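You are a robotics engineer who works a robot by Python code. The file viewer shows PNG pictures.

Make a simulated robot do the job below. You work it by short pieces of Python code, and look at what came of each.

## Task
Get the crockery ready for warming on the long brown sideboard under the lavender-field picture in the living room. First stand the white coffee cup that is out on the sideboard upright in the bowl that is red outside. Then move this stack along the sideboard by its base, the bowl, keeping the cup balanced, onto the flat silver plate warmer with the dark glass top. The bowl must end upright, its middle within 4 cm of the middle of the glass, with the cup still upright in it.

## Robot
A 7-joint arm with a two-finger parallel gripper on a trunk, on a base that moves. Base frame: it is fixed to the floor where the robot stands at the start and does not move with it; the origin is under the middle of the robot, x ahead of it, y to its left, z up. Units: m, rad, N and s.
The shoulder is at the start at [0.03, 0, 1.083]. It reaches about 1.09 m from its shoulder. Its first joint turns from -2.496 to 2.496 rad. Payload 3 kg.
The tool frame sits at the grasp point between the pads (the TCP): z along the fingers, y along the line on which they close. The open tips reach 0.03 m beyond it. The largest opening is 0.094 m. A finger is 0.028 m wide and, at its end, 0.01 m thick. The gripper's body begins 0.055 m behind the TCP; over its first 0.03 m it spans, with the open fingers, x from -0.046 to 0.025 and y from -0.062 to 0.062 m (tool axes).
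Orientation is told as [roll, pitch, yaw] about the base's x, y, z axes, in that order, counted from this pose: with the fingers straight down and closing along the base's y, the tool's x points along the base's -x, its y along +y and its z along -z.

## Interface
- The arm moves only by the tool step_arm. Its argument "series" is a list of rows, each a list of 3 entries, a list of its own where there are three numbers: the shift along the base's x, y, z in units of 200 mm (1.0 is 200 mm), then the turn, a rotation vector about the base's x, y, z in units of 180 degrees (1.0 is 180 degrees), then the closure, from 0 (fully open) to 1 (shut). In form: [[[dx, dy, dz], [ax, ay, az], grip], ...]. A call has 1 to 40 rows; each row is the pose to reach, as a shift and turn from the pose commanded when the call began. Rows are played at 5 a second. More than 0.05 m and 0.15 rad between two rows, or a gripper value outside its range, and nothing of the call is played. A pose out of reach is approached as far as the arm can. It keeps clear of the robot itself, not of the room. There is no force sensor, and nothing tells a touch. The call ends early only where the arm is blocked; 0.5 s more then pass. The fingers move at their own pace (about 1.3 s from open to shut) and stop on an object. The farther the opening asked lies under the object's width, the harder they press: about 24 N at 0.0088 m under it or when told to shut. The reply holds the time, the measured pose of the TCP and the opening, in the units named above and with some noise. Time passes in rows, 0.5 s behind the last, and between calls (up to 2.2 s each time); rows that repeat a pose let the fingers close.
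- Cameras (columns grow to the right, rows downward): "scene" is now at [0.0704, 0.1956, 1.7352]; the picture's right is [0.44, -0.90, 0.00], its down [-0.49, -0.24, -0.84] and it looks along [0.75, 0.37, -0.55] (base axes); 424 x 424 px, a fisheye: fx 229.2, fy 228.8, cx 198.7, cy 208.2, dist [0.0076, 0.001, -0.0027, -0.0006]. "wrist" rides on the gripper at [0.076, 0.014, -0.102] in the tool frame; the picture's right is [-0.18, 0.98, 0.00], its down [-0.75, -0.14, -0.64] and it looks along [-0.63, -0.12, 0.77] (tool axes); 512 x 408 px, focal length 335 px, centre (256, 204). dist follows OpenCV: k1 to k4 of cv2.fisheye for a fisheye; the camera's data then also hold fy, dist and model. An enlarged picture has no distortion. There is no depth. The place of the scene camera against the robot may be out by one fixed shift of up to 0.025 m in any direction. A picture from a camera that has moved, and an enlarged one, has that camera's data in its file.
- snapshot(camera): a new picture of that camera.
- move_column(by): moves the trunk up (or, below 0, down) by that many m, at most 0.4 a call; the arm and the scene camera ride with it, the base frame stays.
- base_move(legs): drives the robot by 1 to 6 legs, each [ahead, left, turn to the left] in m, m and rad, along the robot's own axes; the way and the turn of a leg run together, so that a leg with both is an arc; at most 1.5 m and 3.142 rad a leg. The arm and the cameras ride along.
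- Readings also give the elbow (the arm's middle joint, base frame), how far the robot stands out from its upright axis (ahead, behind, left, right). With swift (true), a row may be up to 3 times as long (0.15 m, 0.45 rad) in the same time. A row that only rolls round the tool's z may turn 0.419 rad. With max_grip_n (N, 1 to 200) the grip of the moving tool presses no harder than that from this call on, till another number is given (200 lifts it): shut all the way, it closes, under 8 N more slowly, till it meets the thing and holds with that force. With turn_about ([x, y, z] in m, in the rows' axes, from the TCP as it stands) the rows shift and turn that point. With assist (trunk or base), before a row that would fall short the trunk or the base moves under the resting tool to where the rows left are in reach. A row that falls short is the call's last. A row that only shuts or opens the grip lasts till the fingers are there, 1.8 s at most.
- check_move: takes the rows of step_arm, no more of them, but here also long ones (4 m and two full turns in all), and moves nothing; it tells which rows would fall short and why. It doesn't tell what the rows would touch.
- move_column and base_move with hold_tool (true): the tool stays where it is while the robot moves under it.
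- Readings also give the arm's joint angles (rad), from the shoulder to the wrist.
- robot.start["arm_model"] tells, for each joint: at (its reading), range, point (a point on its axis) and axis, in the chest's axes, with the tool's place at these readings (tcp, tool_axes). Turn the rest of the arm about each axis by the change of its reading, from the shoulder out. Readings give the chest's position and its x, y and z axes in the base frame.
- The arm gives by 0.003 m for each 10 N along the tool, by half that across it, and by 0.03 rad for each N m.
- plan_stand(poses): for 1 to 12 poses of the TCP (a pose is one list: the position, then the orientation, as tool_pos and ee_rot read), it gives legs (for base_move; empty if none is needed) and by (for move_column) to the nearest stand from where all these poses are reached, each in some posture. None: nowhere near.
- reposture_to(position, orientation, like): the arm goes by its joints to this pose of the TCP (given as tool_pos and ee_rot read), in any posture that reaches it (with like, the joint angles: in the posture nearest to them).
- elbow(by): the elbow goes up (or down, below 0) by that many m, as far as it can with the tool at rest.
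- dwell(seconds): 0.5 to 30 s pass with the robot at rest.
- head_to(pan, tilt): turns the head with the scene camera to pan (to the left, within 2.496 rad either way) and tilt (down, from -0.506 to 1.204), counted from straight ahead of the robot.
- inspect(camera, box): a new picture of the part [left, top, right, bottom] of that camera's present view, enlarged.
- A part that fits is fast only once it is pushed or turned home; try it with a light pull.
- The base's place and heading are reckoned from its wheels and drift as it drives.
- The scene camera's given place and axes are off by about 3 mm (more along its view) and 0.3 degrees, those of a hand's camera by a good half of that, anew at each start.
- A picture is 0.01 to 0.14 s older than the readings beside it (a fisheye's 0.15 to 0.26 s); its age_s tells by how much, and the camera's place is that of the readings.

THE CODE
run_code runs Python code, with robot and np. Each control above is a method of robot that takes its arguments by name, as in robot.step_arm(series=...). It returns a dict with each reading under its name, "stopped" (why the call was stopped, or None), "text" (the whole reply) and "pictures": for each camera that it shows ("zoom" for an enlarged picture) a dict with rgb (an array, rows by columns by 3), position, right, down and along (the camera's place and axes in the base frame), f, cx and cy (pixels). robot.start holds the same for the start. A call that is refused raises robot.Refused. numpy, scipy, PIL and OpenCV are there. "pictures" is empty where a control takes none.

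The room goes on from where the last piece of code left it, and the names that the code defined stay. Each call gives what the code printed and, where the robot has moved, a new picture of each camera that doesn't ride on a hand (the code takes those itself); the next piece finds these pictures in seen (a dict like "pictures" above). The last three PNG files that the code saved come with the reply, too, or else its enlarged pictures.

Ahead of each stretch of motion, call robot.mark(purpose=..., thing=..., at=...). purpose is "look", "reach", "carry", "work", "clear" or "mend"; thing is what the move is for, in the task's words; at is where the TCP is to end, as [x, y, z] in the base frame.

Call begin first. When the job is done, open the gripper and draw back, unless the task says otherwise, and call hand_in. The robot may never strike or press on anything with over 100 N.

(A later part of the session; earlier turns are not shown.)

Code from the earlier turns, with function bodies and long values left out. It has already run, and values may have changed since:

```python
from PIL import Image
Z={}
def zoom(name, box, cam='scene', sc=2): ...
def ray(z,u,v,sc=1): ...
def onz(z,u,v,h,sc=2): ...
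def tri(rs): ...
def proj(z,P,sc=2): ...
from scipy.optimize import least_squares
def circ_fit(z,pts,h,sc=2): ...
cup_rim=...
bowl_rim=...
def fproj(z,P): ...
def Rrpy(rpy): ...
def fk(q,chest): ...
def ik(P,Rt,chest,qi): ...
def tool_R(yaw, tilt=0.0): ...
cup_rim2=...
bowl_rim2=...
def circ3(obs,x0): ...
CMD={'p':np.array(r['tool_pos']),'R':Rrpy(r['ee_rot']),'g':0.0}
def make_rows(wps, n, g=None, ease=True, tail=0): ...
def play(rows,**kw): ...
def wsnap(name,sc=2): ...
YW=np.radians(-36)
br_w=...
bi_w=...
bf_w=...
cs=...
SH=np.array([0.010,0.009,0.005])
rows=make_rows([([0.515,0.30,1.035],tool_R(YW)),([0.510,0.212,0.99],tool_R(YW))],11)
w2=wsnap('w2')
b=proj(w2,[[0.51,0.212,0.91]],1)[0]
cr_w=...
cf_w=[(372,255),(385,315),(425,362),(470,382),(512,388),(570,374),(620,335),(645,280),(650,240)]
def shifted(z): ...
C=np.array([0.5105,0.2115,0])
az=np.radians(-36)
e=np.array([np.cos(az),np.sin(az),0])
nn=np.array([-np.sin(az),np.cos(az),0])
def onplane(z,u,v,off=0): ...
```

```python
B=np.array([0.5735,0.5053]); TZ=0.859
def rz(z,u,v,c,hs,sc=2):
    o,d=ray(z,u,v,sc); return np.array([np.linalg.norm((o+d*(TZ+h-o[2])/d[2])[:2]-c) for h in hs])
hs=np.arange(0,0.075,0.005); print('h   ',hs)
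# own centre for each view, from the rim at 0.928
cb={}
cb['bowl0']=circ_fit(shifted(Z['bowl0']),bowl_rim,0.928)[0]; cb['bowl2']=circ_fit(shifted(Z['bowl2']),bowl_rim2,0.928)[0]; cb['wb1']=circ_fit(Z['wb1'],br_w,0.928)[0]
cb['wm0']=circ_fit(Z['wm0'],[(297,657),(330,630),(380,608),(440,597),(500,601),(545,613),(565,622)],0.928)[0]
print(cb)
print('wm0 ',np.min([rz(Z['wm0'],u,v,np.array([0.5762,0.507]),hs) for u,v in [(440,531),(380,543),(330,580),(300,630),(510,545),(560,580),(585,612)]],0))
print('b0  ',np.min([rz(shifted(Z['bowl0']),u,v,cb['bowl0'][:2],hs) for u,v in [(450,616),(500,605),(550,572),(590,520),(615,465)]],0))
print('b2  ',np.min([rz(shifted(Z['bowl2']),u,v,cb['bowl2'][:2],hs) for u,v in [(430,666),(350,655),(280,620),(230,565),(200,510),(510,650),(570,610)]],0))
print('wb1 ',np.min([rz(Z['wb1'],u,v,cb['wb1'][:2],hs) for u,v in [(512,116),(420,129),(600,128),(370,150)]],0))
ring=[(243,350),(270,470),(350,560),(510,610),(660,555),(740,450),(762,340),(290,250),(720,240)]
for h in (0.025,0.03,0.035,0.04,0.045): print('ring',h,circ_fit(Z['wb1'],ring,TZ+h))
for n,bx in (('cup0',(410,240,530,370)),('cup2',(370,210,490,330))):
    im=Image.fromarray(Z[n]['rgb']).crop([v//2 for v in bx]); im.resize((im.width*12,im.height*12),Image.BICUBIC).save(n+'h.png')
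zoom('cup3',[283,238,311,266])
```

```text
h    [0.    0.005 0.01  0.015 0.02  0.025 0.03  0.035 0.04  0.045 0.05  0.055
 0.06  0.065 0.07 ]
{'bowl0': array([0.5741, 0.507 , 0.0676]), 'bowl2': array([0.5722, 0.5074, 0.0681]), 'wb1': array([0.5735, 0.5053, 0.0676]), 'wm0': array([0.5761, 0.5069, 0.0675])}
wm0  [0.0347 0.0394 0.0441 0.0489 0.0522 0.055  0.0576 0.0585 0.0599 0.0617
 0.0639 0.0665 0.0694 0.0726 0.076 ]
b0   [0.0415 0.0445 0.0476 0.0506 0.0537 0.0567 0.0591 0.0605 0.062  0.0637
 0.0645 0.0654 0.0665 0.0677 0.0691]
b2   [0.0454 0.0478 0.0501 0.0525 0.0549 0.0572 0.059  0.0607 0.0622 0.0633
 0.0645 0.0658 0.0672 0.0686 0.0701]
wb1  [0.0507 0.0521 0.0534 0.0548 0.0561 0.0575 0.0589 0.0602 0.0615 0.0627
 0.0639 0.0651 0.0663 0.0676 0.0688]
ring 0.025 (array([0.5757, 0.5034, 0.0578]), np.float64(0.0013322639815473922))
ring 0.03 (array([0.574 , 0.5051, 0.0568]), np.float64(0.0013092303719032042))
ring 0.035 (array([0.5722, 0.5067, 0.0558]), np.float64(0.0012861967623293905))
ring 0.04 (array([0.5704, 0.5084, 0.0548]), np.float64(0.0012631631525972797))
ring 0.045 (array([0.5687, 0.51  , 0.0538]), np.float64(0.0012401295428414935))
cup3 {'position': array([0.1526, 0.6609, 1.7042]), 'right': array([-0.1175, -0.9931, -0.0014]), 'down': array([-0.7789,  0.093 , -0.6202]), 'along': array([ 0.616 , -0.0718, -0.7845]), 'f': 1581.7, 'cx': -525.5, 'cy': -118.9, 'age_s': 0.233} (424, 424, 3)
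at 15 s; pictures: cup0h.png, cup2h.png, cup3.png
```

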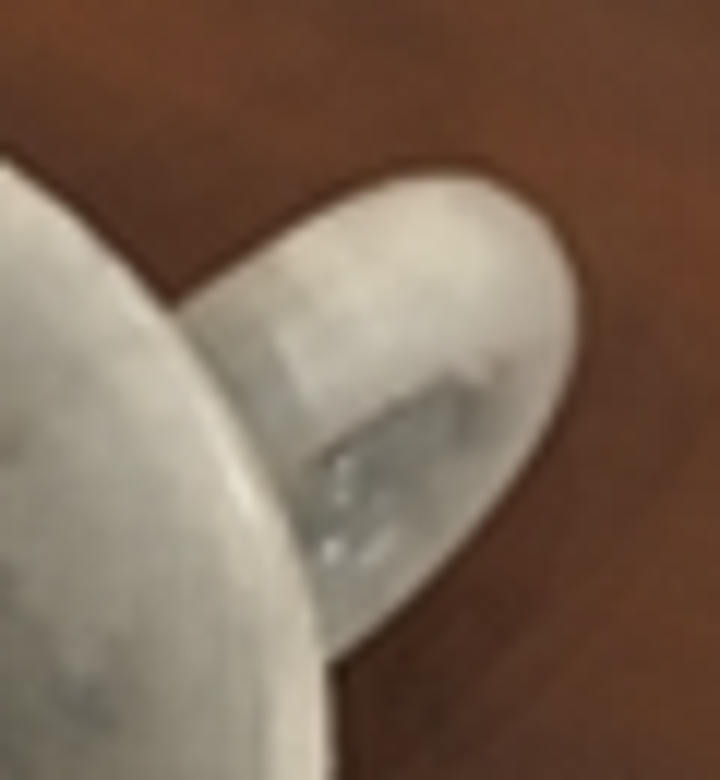

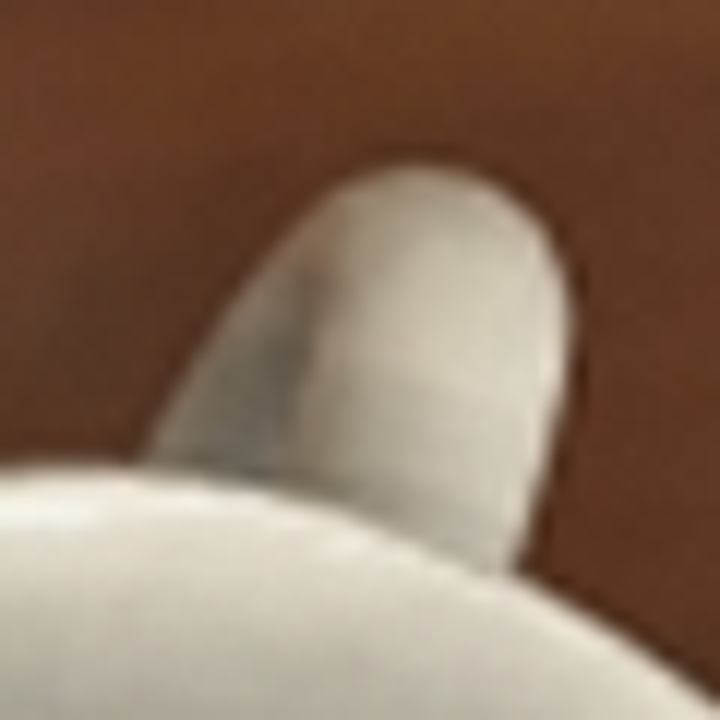

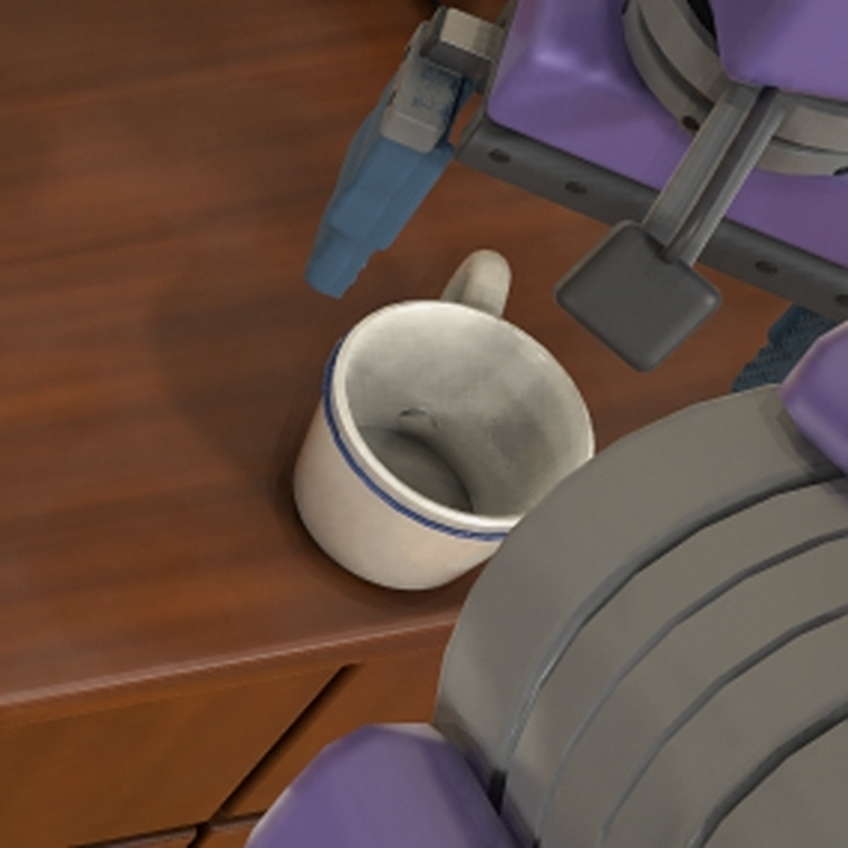

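```python
s0_=[(410+u/6-0.42,240+v/6-0.42) for u,v in [(180,305),(250,258),(320,212),(390,180),(445,172),(505,188),(555,235),(578,310),(568,390),(520,475),(460,548),(400,610),(335,662)]]
s2_=[(370+u/6-0.42,210+v/6-0.42) for u,v in [(148,460),(190,378),(245,295),(300,225),(355,180),(420,163),(490,180),(545,230),(573,320),(556,420),(535,495),(513,570)]]
sw_=[(528,607),(538,650),(550,690),(565,708),(581,712),(600,704),(610,683),(607,640),(601,597)]
obsH=[]
for z,rim,pts in ((shifted(Z['cup0']),cup_rim,s0_),(shifted(Z['cup2']),cup_rim2,s2_),(Z['wc2'],cr_w,sw_)):
    c_=circ_fit(z,rim,0.9195)[0]; print(c_)
    obsH.append((c_,[ray(z,u,v,2) for u,v in pts]))
tt=np.linspace(-np.pi/2-0.3,np.pi/2+0.3,400)
def hline(x):
    r0,h0,A,Bv,a,az,sk=x
    return r0+A*np.cos(tt)+sk*Bv*np.sin(tt)*np.cos(tt), h0+Bv*np.sin(tt)
def f(x):
    rr,hh=hline(x); out=[]
    for c_,rays in obsH:
        L=np.c_[c_[0]+rr*np.cos(x[5]),c_[1]+rr*np.sin(x[5]),TZ+hh]
        for o,d in rays: out.append(np.linalg.norm(np.cross(L-o,d),axis=1).min()-x[4])
    return np.r_[out,0.05*(x[0]-0.031)]
rs=least_squares(f,[0.031,0.033,0.028,0.018,0.005,az,0.0],x_scale=[.01,.01,.01,.01,.01,.2,.3]); print(rs.x,np.degrees(rs.x[5]),np.abs(rs.fun).max())
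rr,hh=hline(rs.x)
for i in range(0,400,25): print(round(rr[i]+rs.x[4],4),round(hh[i],4))
```

```text
[0.5119 0.212  0.0341]
[0.5078 0.2128 0.0346]
[0.5095 0.212  0.0338]
[ 0.0461  0.0324  0.0184  0.0195  0.0051 -0.6163  0.0415] -35.31251225843267 0.0007542263642137212
0.046 0.0138
0.0501 0.0129
0.0542 0.0132
0.0582 0.0145
0.0618 0.0167
0.0649 0.0198
0.0674 0.0237
0.069 0.0279
0.0696 0.0325
0.0693 0.037
0.0679 0.0412
0.0656 0.045
0.0624 0.0481
0.0586 0.0503
0.0543 0.0516
0.0498 0.0518
at 15 s; pictures: none, as the robot has not moved
```

```python
robot.mark(purpose='reach',thing='white coffee cup',at=[0.5095,0.212,0.9255])
rows=make_rows([([0.5110,0.2125,0.924],tool_R(YW))],7,g=0.05,tail=1)
rows.append([rows[-1][0],rows[-1][1],1.0])
r=play(rows,max_grip_n=15)
w3=wsnap('w3'); print({k:v for k,v in w3.items() if k!='rgb'})
zoom('cup4',[280,232,316,268])
```

```text
time_s: 18.0
tool_pos: [0.5096, 0.2113, 0.9266]
ee_rot: [-0.001, 0.0, -0.631]
grip_width: 0.0661
joint angles: [0.382, 0.298, 0.351, 0.412, -0.775, 0.206, 0.325]
elbow: [0.3967, 0.2501, 1.3584]
joints allow a turn about the tool's z of: [3.316, -3.316]
trunk travel left (down, up): [-0.175, 0.215]
robot x, y, heading: [0.0865, 0.5323, -0.02]
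stands out: [0.489, 0.281, 0.247, 0.37]
chest position: [0.0883, 0.5318, 1.1675]
chest axes: [[0.9999, -0.017, -0.0019], [0.017, 0.9999, 0.0017], [0.0019, -0.0017, 1.0]]
head pan, tilt: [-0.101, 0.899]
stopped None cmd [0.511  0.2125 0.924 ] [ 0.      0.     -0.6283]
{'position': array([0.4564, 0.2689, 1.03  ]), 'right': array([ 0.7296,  0.6839, -0.0022]), 'down': array([ 0.5252, -0.5583,  0.6423]), 'along': array([ 0.438 , -0.4697, -0.7665]), 'f': 334.9, 'cx': 256.0, 'cy': 204.0, 'age_s': 0.019}
cup4 {'position': array([0.1525, 0.6608, 1.7042]), 'right': array([-0.1176, -0.9931, -0.0015]), 'down': array([-0.7789,  0.0931, -0.6202]), 'along': array([ 0.616 , -0.0718, -0.7844]), 'f': 1581.7, 'cx': -536.7, 'cy': -106.4, 'age_s': 0.226} (424, 424, 3)
at 18 s; pictures: scene, w3.png, cup4.png
```

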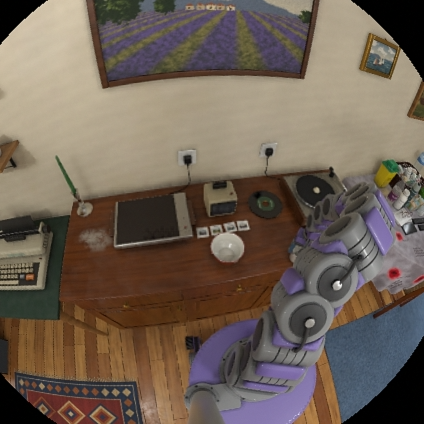

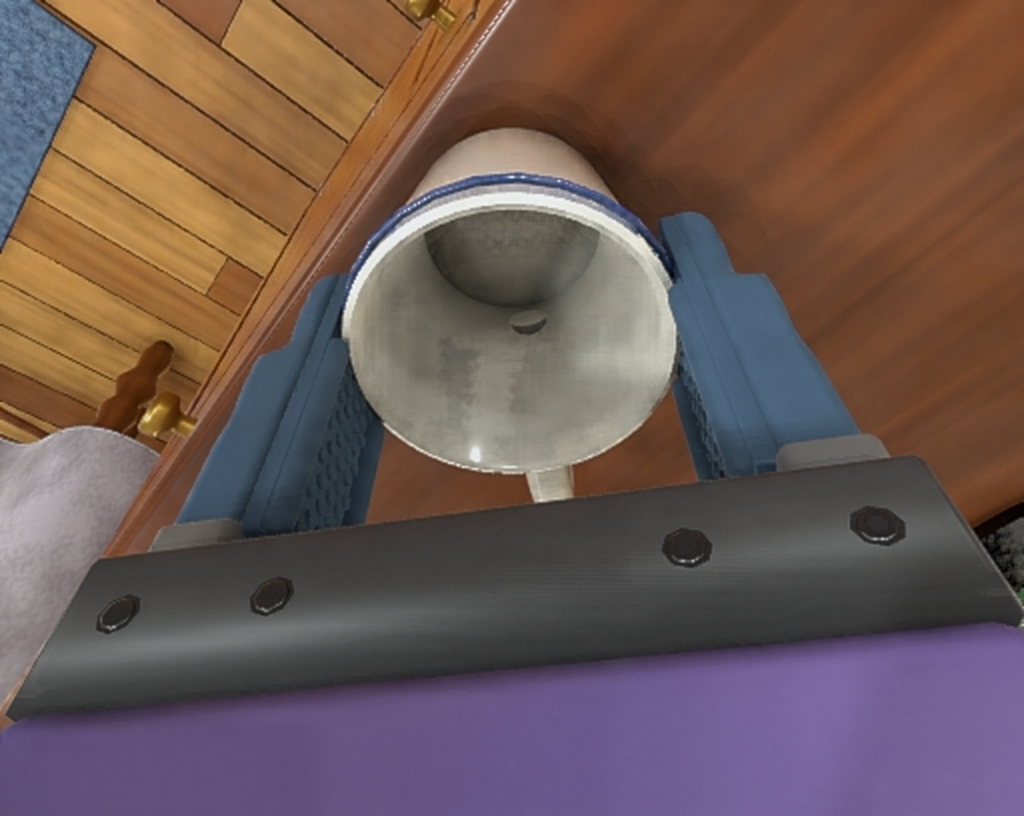

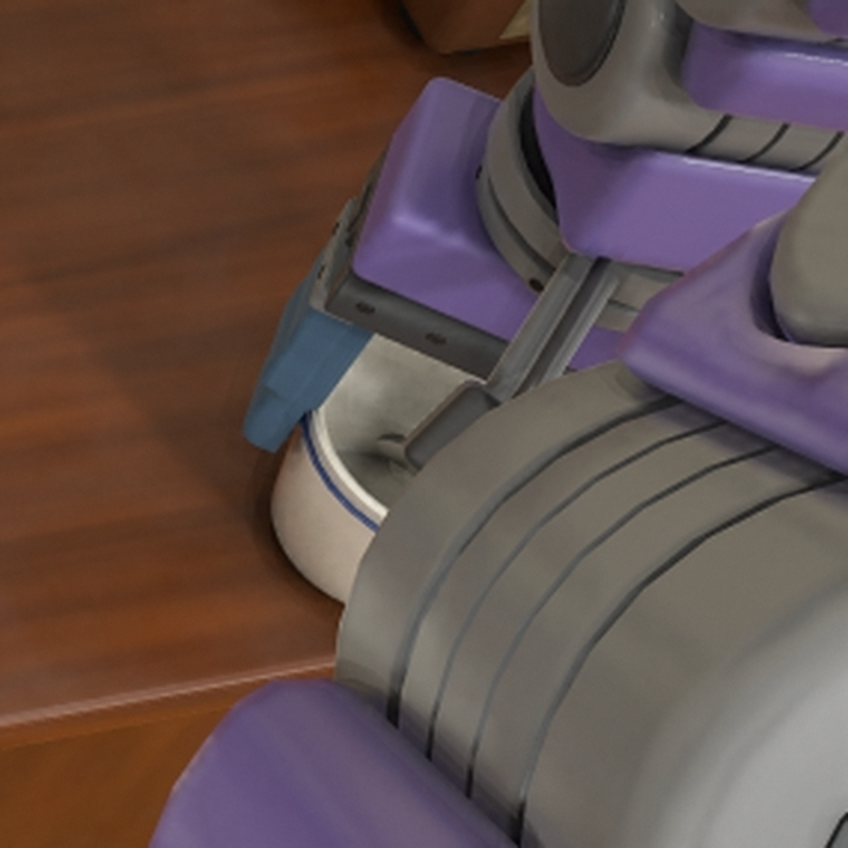

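```python
cr3=[(512,190),(440,203),(380,245),(350,295),(343,335),(362,395),(410,445),(470,468),(515,473),(580,460),(640,418),(672,365),(676,320),(655,262),(590,208)]
print('cup in hand',circ_fit(w3,cr3,0.9195), circ_fit(w3,cr3,0.922)[0])
YB=np.radians(-80)
robot.mark(purpose='carry',thing='white coffee cup into the red bowl',at=[0.572,0.514,0.935])
rows=make_rows([([0.512,0.217,0.975],tool_R(YW)),([0.540,0.34,1.025],tool_R(np.radians(-55))),([0.572,0.514,1.012],tool_R(YB))],18)
print(np.abs(np.diff([x[1] for x in rows],axis=0)).max()*np.pi, np.linalg.norm(np.diff([x[0] for x in rows],axis=0),axis=1).max()*0.2)
r=play(rows)
w4=wsnap('w4'); print({k:v for k,v in w4.items() if k!='rgb'})
zoom('b4',[203,217,251,265])
```

```text
cup in hand (array([0.5094, 0.2112, 0.0335]), np.float64(0.0005329555111292517)) [0.5082 0.2125 0.0327]
0.08813380806007944 0.03281403498199116
time_s: 22.8
tool_pos: [0.5697, 0.5138, 1.0131]
ee_rot: [-0.001, -0.002, -1.396]
grip_width: 0.0001
joint angles: [-0.003, 0.211, 0.056, 0.494, -0.183, 0.178, 1.475]
elbow: [0.4661, 0.5044, 1.4545]
joints allow a turn about the tool's z of: [2.094, -4.887]
trunk travel left (down, up): [-0.175, 0.215]
robot x, y, heading: [0.0865, 0.5323, -0.02]
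stands out: [0.537, 0.279, 0.247, 0.25]
chest position: [0.0881, 0.5345, 1.1693]
chest axes: [[0.9999, -0.017, -0.0023], [0.017, 0.9999, -0.0005], [0.0023, 0.0004, 1.0]]
head pan, tilt: [-0.101, 0.899]
stopped None cmd [0.572 0.514 1.012] [ 0.      0.     -1.3963]
{'position': array([0.5711, 0.5912, 1.1173]), 'right': array([ 0.9999, -0.0111, -0.0022]), 'down': array([-0.007 , -0.7654,  0.6435]), 'along': array([-0.0089, -0.6434, -0.7655]), 'f': 334.9, 'cx': 256.0, 'cy': 204.0, 'age_s': 0.041}
b4 {'position': array([0.1532, 0.6644, 1.7045]), 'right': array([-0.1175, -0.9931,  0.0007]), 'down': array([-0.7792,  0.0918, -0.6201]), 'along': array([ 0.6157, -0.0734, -0.7845]), 'f': 1581.7, 'cx': 9.6, 'cy': -22.5, 'age_s': 0.215} (424, 424, 3)
at 23 s; pictures: scene, w4.png, b4.png
```

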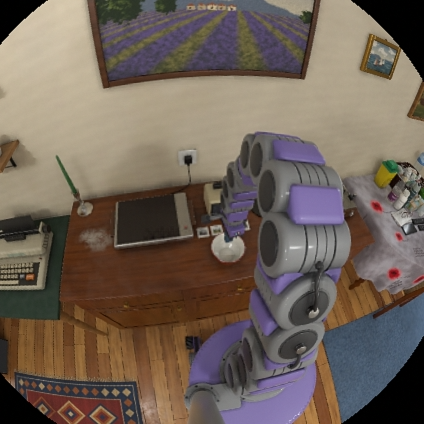

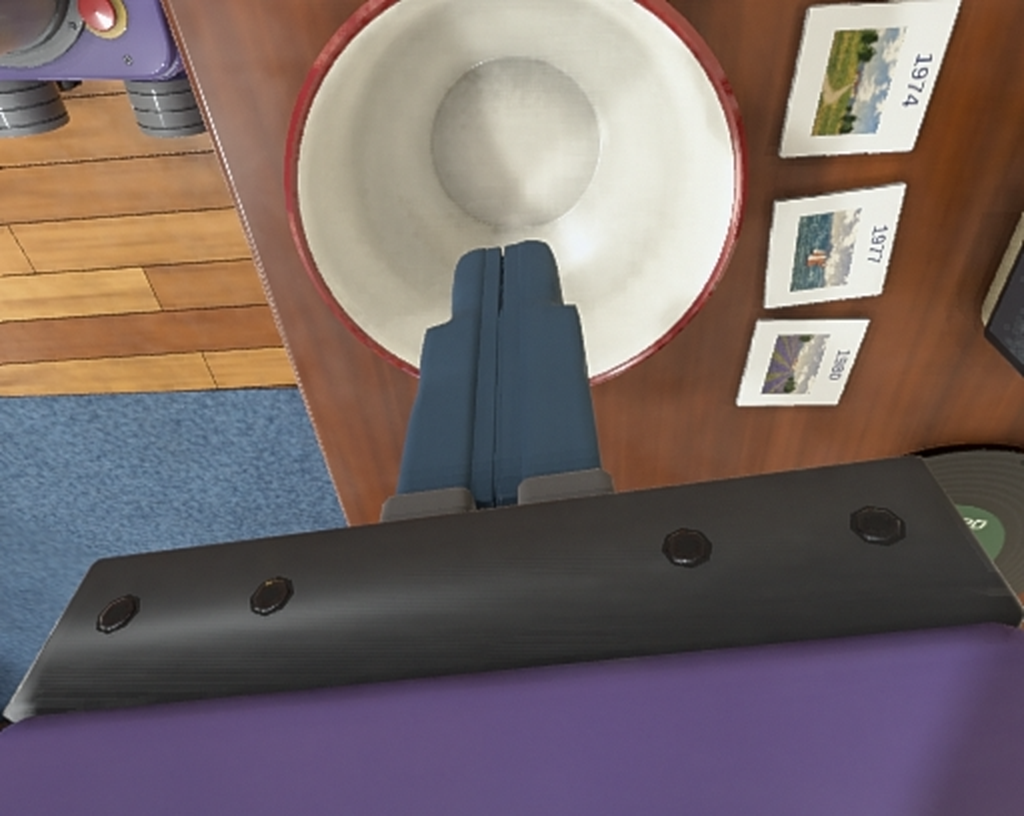

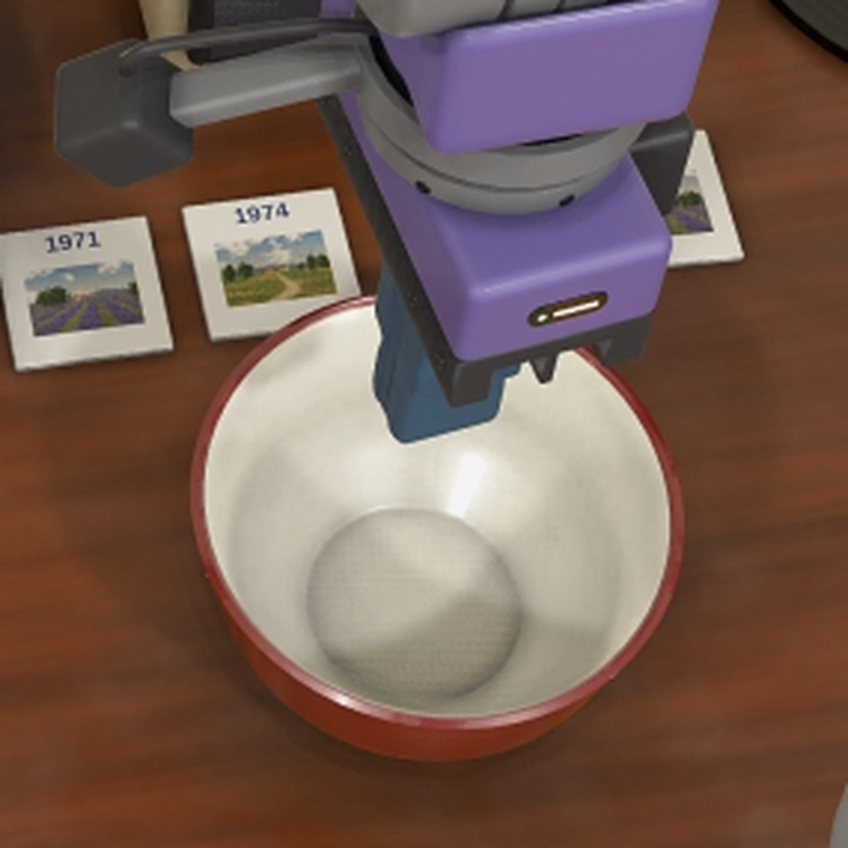

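```python
p5=robot.snapshot(camera='scene')['pictures']['scene']
Image.fromarray(p5['rgb']).resize((1272,1272),Image.LANCZOS).save('s5.png')
zoom('f5',[225,200,385,360])
zoom('w5l',[0,0,256,300],cam='wrist')
```

```text
f5 {'position': array([0.1532, 0.6644, 1.7045]), 'right': array([-0.1175, -0.9931,  0.0007]), 'down': array([-0.7792,  0.0918, -0.6201]), 'along': array([ 0.6157, -0.0734, -0.7845]), 'f': 348.5, 'cx': -40.3, 'cy': 30.5, 'age_s': 0.215} (424, 424, 3)
w5l {'position': array([0.5711, 0.5912, 1.1173]), 'right': array([ 0.9999, -0.0111, -0.0022]), 'down': array([-0.007 , -0.7654,  0.6435]), 'along': array([-0.0089, -0.6434, -0.7655]), 'f': 455.4, 'cx': 348.2, 'cy': 277.4, 'age_s': 0.041} (408, 512, 3)
at 23 s; pictures: s5.png, f5.png, w5l.png
```

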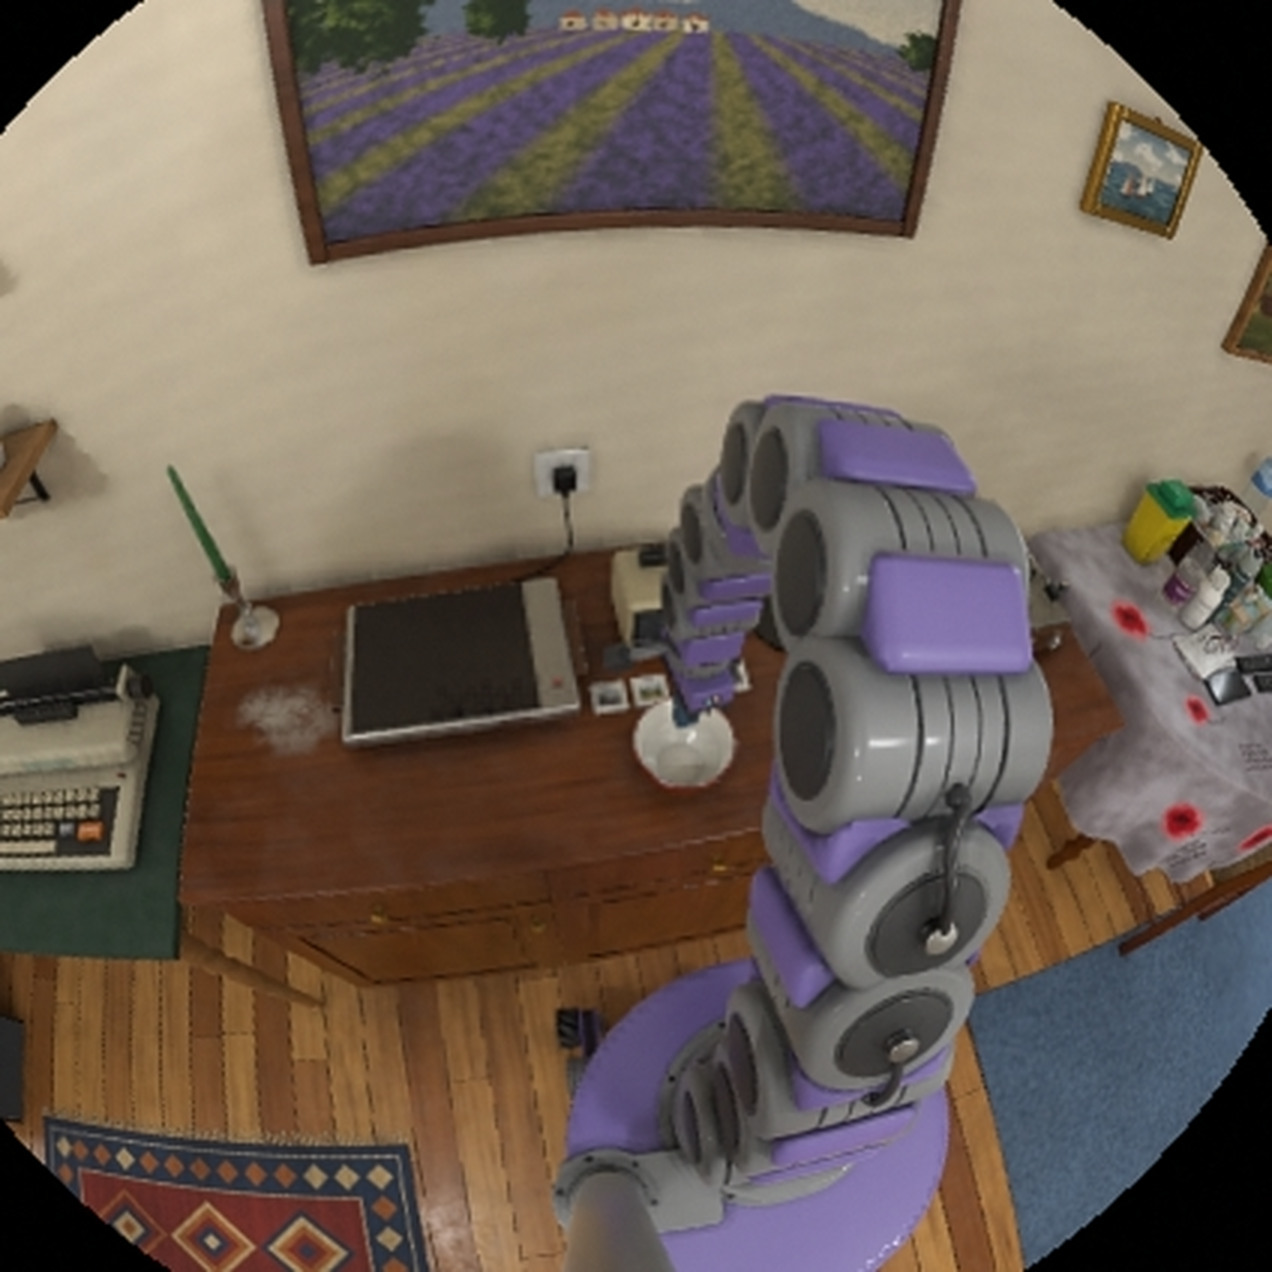

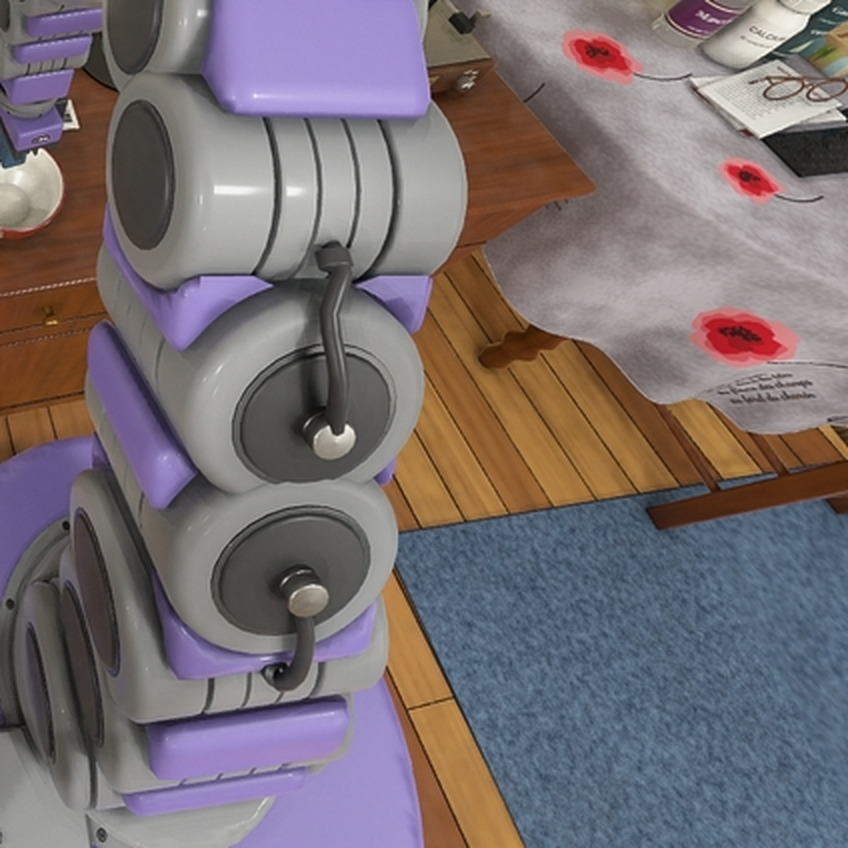

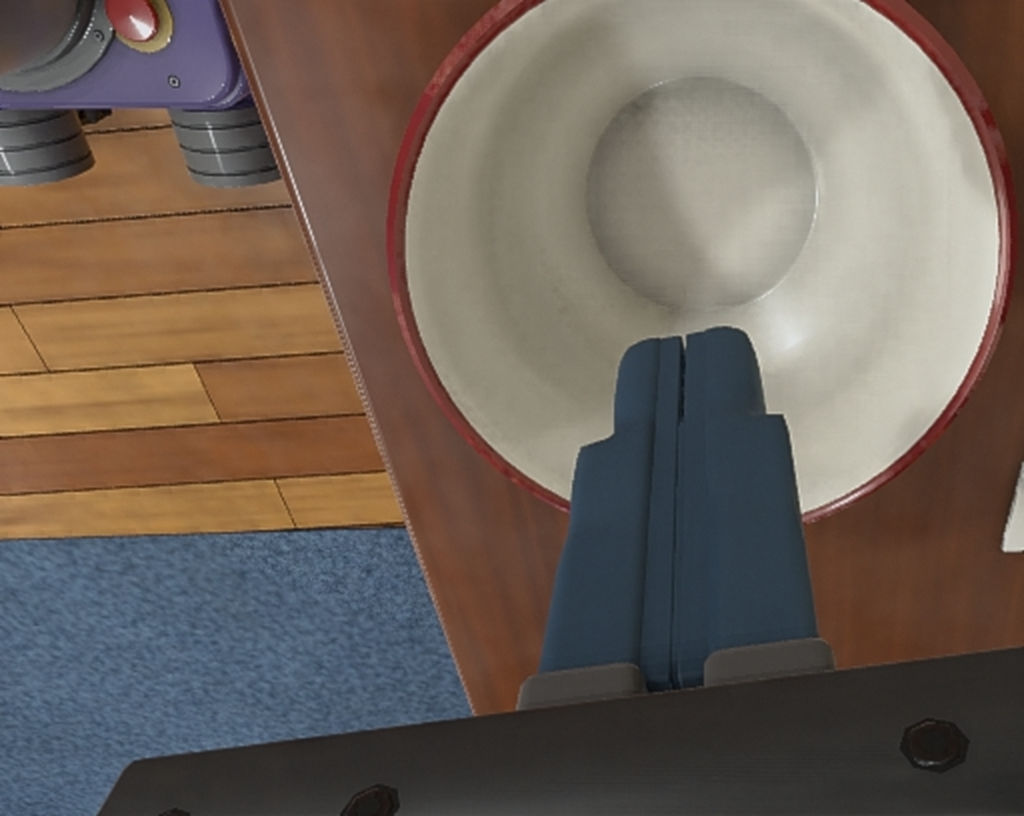

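```python
robot.mark(purpose='mend',thing='white coffee cup',at=[0.51,0.235,1.02])
rows=make_rows([([0.51,0.235,1.02],tool_R(YW))],12,g=0.0)
r=play(rows)
w6=wsnap('w6'); print({k:v for k,v in w6.items() if k!='rgb'})
zoom('s6',[260,212,340,292])
```

```text
time_s: 25.7
tool_pos: [0.5081, 0.2325, 1.0214]
ee_rot: [0.006, 0.002, -0.631]
grip_width: 0.0938
joint angles: [0.386, 0.216, 0.34, 0.431, -0.763, 0.267, 0.36]
elbow: [0.3645, 0.2697, 1.4331]
joints allow a turn about the tool's z of: [3.316, -3.316]
trunk travel left (down, up): [-0.175, 0.215]
robot x, y, heading: [0.0865, 0.5323, -0.02]
stands out: [0.486, 0.281, 0.247, 0.354]
chest position: [0.0885, 0.5319, 1.1677]
chest axes: [[0.9999, -0.017, -0.002], [0.017, 0.9999, 0.0016], [0.0019, -0.0016, 1.0]]
head pan, tilt: [-0.101, 0.899]
stopped None cmd [0.51  0.235 1.02 ] [ 0.      0.     -0.6283]
{'position': array([0.4528, 0.2878, 1.1252]), 'right': array([0.728 , 0.6856, 0.0045]), 'down': array([ 0.5241, -0.5607,  0.641 ]), 'along': array([ 0.442 , -0.4643, -0.7675]), 'f': 334.9, 'cx': 256.0, 'cy': 204.0, 'age_s': 0.017}
s6 {'position': array([0.1525, 0.661 , 1.7034]), 'right': array([-0.1175, -0.9931, -0.0014]), 'down': array([-0.7789,  0.093 , -0.6202]), 'along': array([ 0.616 , -0.0718, -0.7845]), 'f': 898.7, 'cx': -246.2, 'cy': 5.1, 'age_s': 0.225} (424, 424, 3)
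at 26 s; pictures: scene, w6.png, s6.png
```

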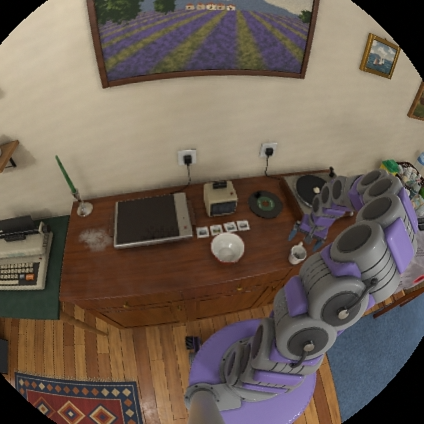

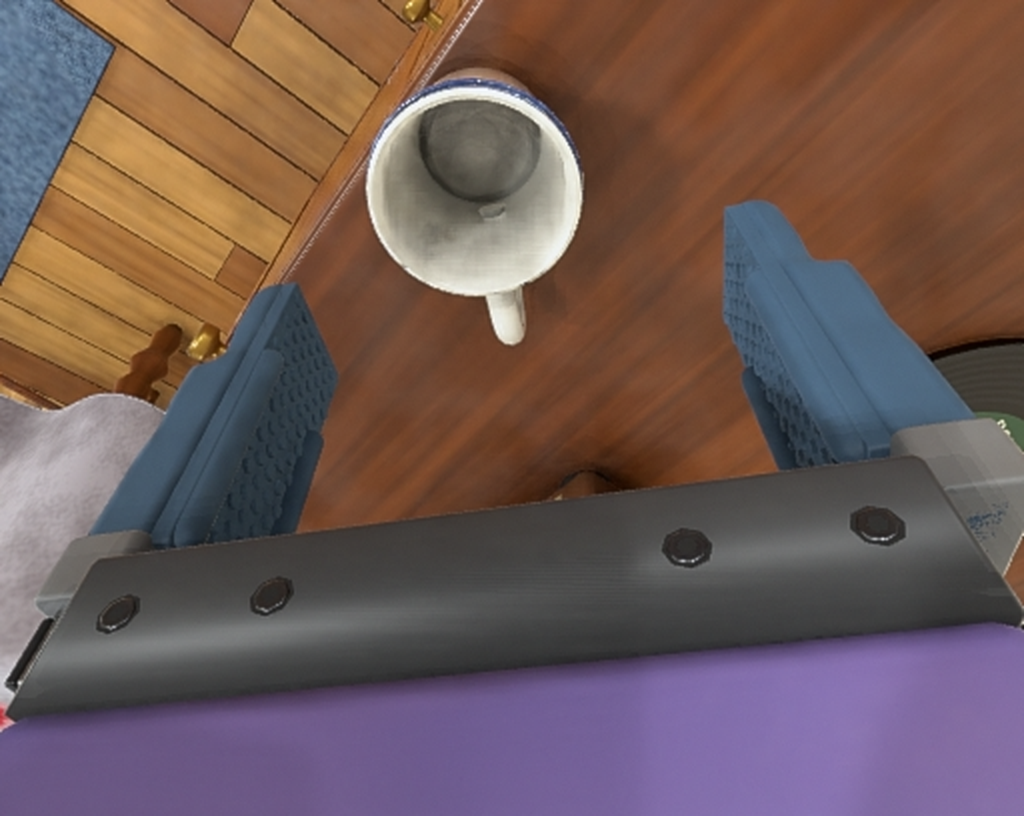

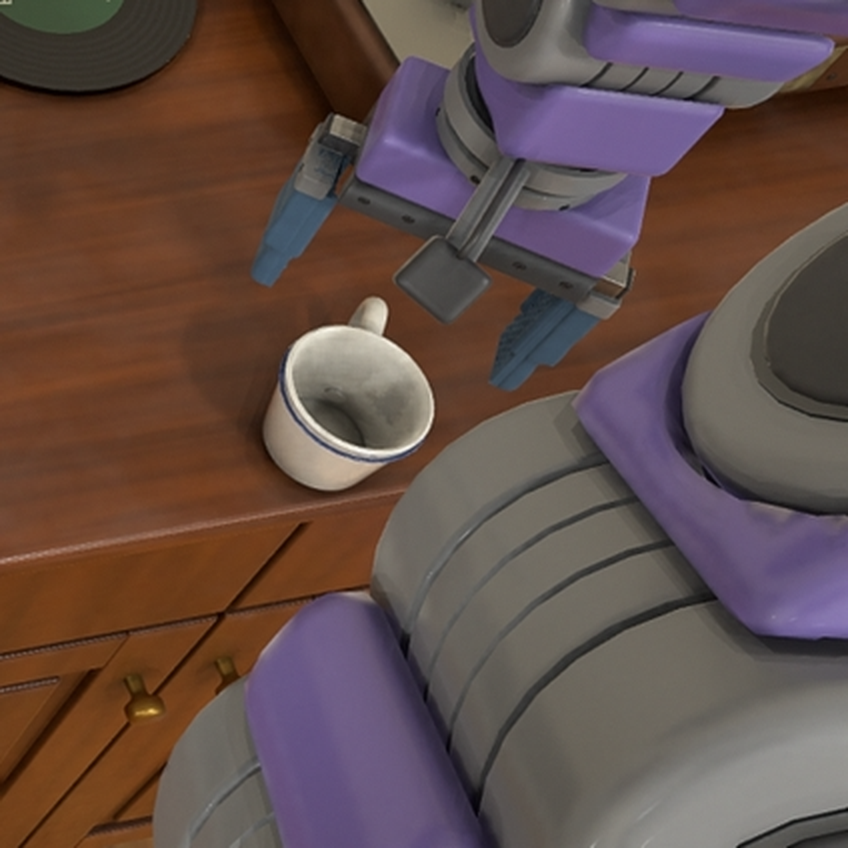

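```python
zoom('wc6',[140,20,340,180],cam='wrist')
zoom('sc6',[283,238,311,266])
```

```text
wc6 {'position': array([0.4528, 0.2878, 1.1252]), 'right': array([0.728 , 0.6856, 0.0045]), 'down': array([ 0.5241, -0.5607,  0.641 ]), 'along': array([ 0.442 , -0.4643, -0.7675]), 'f': 853.9, 'cx': 296.8, 'cy': 469.2, 'age_s': 0.017} (408, 512, 3)
sc6 {'position': array([0.1525, 0.661 , 1.7034]), 'right': array([-0.1175, -0.9931, -0.0014]), 'down': array([-0.7789,  0.093 , -0.6202]), 'along': array([ 0.616 , -0.0718, -0.7845]), 'f': 1581.7, 'cx': -525.5, 'cy': -118.9, 'age_s': 0.225} (424, 424, 3)
at 26 s; pictures: wc6.png, sc6.png
```

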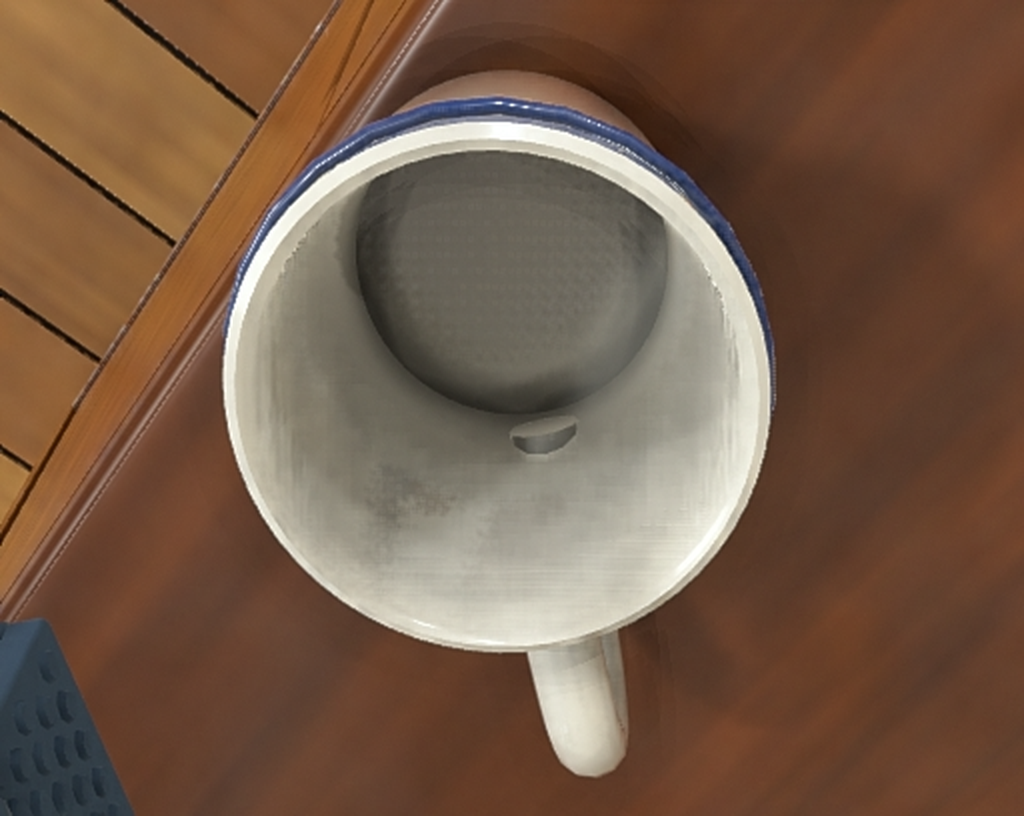

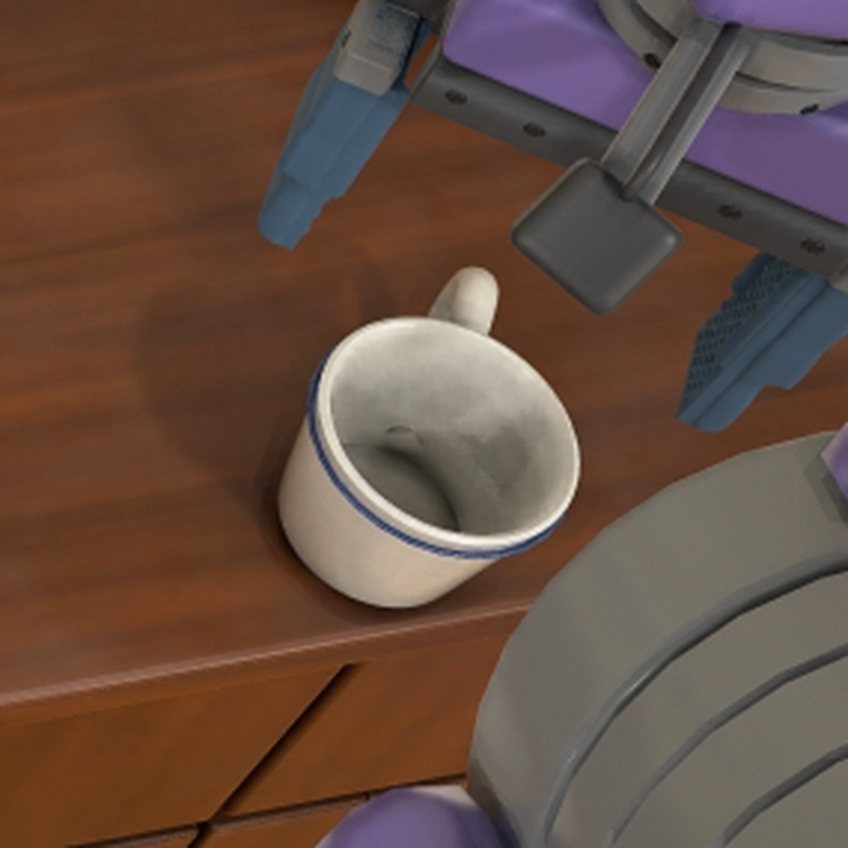

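```python
cr6=[(500,121),(400,138),(305,195),(243,285),(223,380),(245,490),(310,580),(400,635),(495,652),(600,636),(690,578),(752,490),(772,390),(752,290),(690,200),(600,140)]
ci6=[(500,151),(400,168),(320,220),(265,300),(250,390),(690,240),(740,330),(610,172)]
cf6=[(357,255),(372,325),(420,382),(470,406),(515,413),(580,398),(635,352),(662,290),(667,245)]
c6=circ_fit(Z['wc6'],cr6,0.9195); print('rim',c6,'inner',circ_fit(Z['wc6'],ci6,0.9195)[0],'floor',circ_fit(Z['wc6'],cf6,0.866)[0])
ht=onz(Z['wc6'],595,777,0.906); print('handle',ht,np.degrees(np.arctan2(ht[1]-c6[0][1],ht[0]-c6[0][0])),np.linalg.norm(ht[:2]-c6[0][:2]))
rs6=[(410,316),(358,328),(327,362),(318,410),(336,461),(381,510),(431,541),(481,548),(536,534),(571,499),(580,459),(566,409),(526,361),(471,328)]
zs=shifted(Z['sc6']); cs6=circ_fit(zs,rs6,0.9195); print('scene rim',cs6)
hs2=np.arange(0,0.065,0.005); print(hs2)
print(np.min([rz(zs,u,v,cs6[0][:2],hs2) for u,v in [(305,418),(296,441),(287,464),(280,487),(279,505),(290,545),(320,580),(360,603),(400,608),(430,601),(455,586),(480,570),(497,559)]],0))
for u,v in [(305,418),(296,441),(287,464),(280,487),(430,601),(455,586),(480,570),(497,559)]:
    hh=np.arange(0,0.07,0.0005); a=rz(zs,u,v,cs6[0][:2],hh); print((u,v),round(hh[a.argmin()],4),round(a.min(),4))
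```

```text
rim (array([0.504 , 0.2173, 0.0341]), np.float64(0.0004971701802529496)) inner [0.5044 0.2176 0.0311] floor [0.5034 0.2177 0.023 ]
handle [0.5567 0.1791 0.906 ] -35.93343628705281 0.06512276486093929
scene rim (array([0.5039, 0.2199, 0.0344]), np.float64(0.0009918705290729649))
[0.    0.005 0.01  0.015 0.02  0.025 0.03  0.035 0.04  0.045 0.05  0.055
 0.06 ]
[0.0251 0.0265 0.0269 0.0277 0.0285 0.029  0.0298 0.0303 0.0311 0.0323
 0.0337 0.0355 0.0375]
(305, 418) 0.0265 0.03
(296, 441) 0.014 0.0283
(287, 464) 0.0015 0.0267
(280, 487) 0.0 0.0255
(430, 601) 0.0 0.0254
(455, 586) 0.003 0.0265
(480, 570) 0.0175 0.0285
(497, 559) 0.027 0.0298
at 26 s; pictures: none, as the robot has not moved
```

```python
CC=np.array([0.504,0.2177]); TC=np.radians(7.3)
Rg=tool_R(YW,TC); ca=YW+np.pi/2
Pg=np.r_[CC-0.0305*np.array([np.cos(ca),np.sin(ca)]),0.9185]; print(Pg)
off=np.array([0.0015,0.0015,-0.002])
robot.mark(purpose='mend',thing='white coffee cup',at=list(map(float,Pg)))
rows=make_rows([(Pg+off-0.055*Rg[:,2],Rg),(Pg+off-0.028*Rg[:,2],Rg),(Pg+off,Rg)],14,g=lambda u:0.66*min(1,u/0.3),tail=1)
c=robot.check_move(series=rows); print(c['text'])
rows.append([rows[-1][0],rows[-1][1],1.0])
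r=play(rows,max_grip_n=200)
w7=wsnap('w7'); print({k:v for k,v in w7.items() if k!='rgb'})
zoom('sc7',[283,238,311,266])
```

```text
[0.4861 0.193  0.9185]
every row is in reach
time_s: 30.2
tool_pos: [0.4865, 0.195, 0.917]
ee_rot: [0.127, -0.001, -0.63]
grip_width: 0.008
joint angles: [0.358, 0.293, 0.506, 0.389, -0.796, 0.225, 0.079]
elbow: [0.3455, 0.2217, 1.339]
joints allow a turn about the tool's z of: [3.491, -2.967]
trunk travel left (down, up): [-0.175, 0.215]
robot x, y, heading: [0.0865, 0.5323, -0.02]
stands out: [0.458, 0.281, 0.247, 0.418]
chest position: [0.0883, 0.5318, 1.1697]
chest axes: [[0.9999, -0.017, -0.0018], [0.017, 0.9999, 0.0019], [0.0017, -0.0019, 1.0]]
head pan, tilt: [-0.101, 0.901]
stopped None cmd [0.4876 0.1945 0.9165] [ 0.1274  0.     -0.6283]
{'position': array([0.4246, 0.2402, 1.0217]), 'right': array([0.7228, 0.6794, 0.1259]), 'down': array([ 0.4772, -0.6226,  0.6202]), 'along': array([ 0.4998, -0.3883, -0.7743]), 'f': 334.9, 'cx': 256.0, 'cy': 204.0, 'age_s': 0.023}
sc7 {'position': array([0.1522, 0.6604, 1.705 ]), 'right': array([-0.1175, -0.9931, -0.0017]), 'down': array([-0.7788,  0.0932, -0.6203]), 'along': array([ 0.6162, -0.0716, -0.7844]), 'f': 1581.7, 'cx': -525.5, 'cy': -118.9, 'age_s': 0.23} (424, 424, 3)
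at 30 s; pictures: scene, w7.png, sc7.png
```

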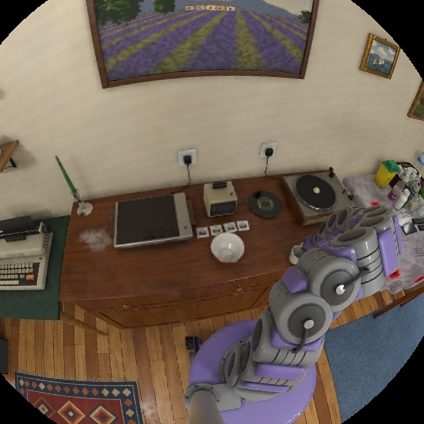

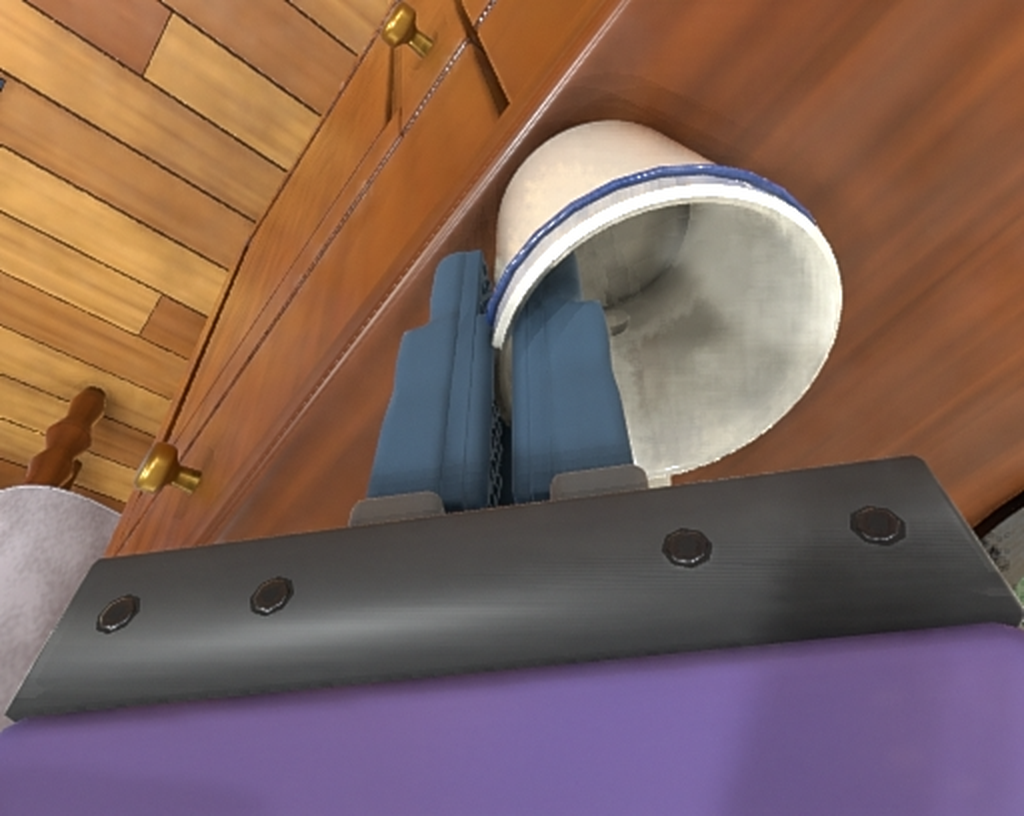

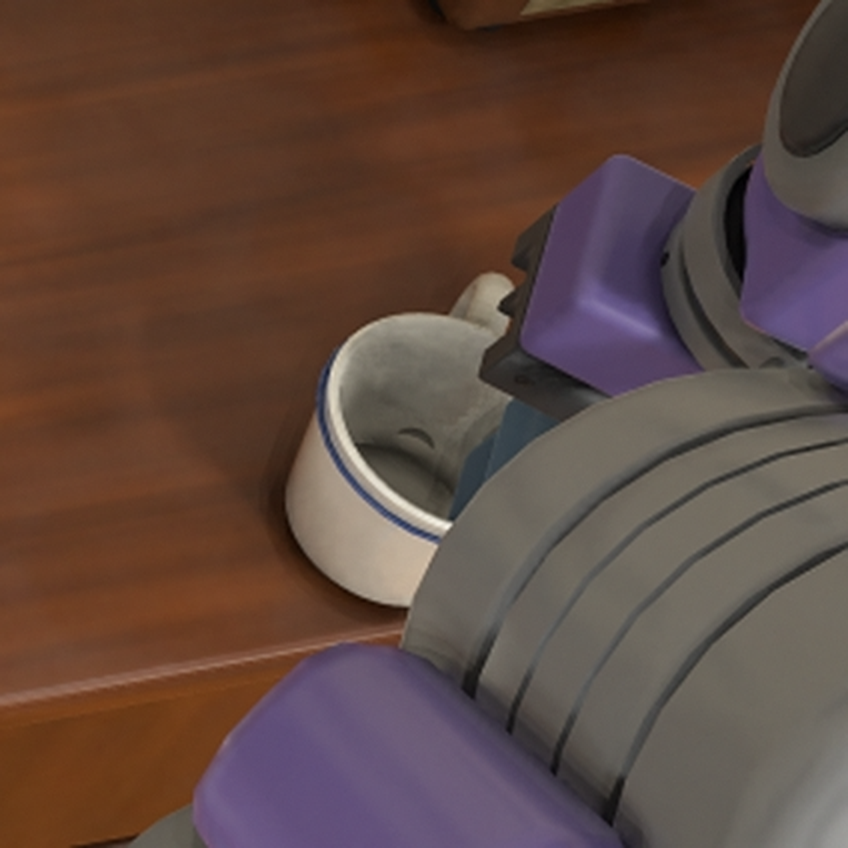

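```python
robot.mark(purpose='carry',thing='white coffee cup into the red bowl',at=[0.542,0.509,0.925])
rows=make_rows([(CMD['p']+[0.001,0,0.012],Rg),(CMD['p']+[0.012,0.008,0.027],Rg)],5)
r=play(rows)
w8=wsnap('w8'); print({k:v for k,v in w8.items() if k!='rgb'})
zoom('sc8',[281,234,313,266])
```

```text
time_s: 31.5
tool_pos: [0.4977, 0.2013, 0.9435]
ee_rot: [0.125, 0.001, -0.629]
grip_width: 0.008
joint angles: [0.349, 0.274, 0.487, 0.391, -0.782, 0.243, 0.115]
elbow: [0.3478, 0.2273, 1.3583]
joints allow a turn about the tool's z of: [3.491, -3.142]
trunk travel left (down, up): [-0.175, 0.215]
robot x, y, heading: [0.0865, 0.5323, -0.02]
stands out: [0.47, 0.281, 0.247, 0.41]
chest position: [0.0886, 0.5318, 1.1697]
chest axes: [[0.9999, -0.017, -0.002], [0.017, 0.9999, 0.0019], [0.002, -0.0019, 1.0]]
head pan, tilt: [-0.101, 0.901]
stopped None cmd [0.4996 0.2025 0.9435] [ 0.1274  0.     -0.6283]
{'position': array([0.4373, 0.2492, 1.0479]), 'right': array([0.7221, 0.6803, 0.1249]), 'down': array([ 0.48  , -0.623 ,  0.6175]), 'along': array([ 0.498 , -0.386 , -0.7766]), 'f': 334.9, 'cx': 256.0, 'cy': 204.0, 'age_s': 0.02}
sc8 {'position': array([0.1527, 0.6604, 1.7049]), 'right': array([-0.1176, -0.9931, -0.0017]), 'down': array([-0.779 ,  0.0933, -0.6201]), 'along': array([ 0.6159, -0.0716, -0.7845]), 'f': 1581.7, 'cx': -526.0, 'cy': -104.7, 'age_s': 0.227} (424, 424, 3)
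at 32 s; pictures: scene, w8.png, sc8.png
```

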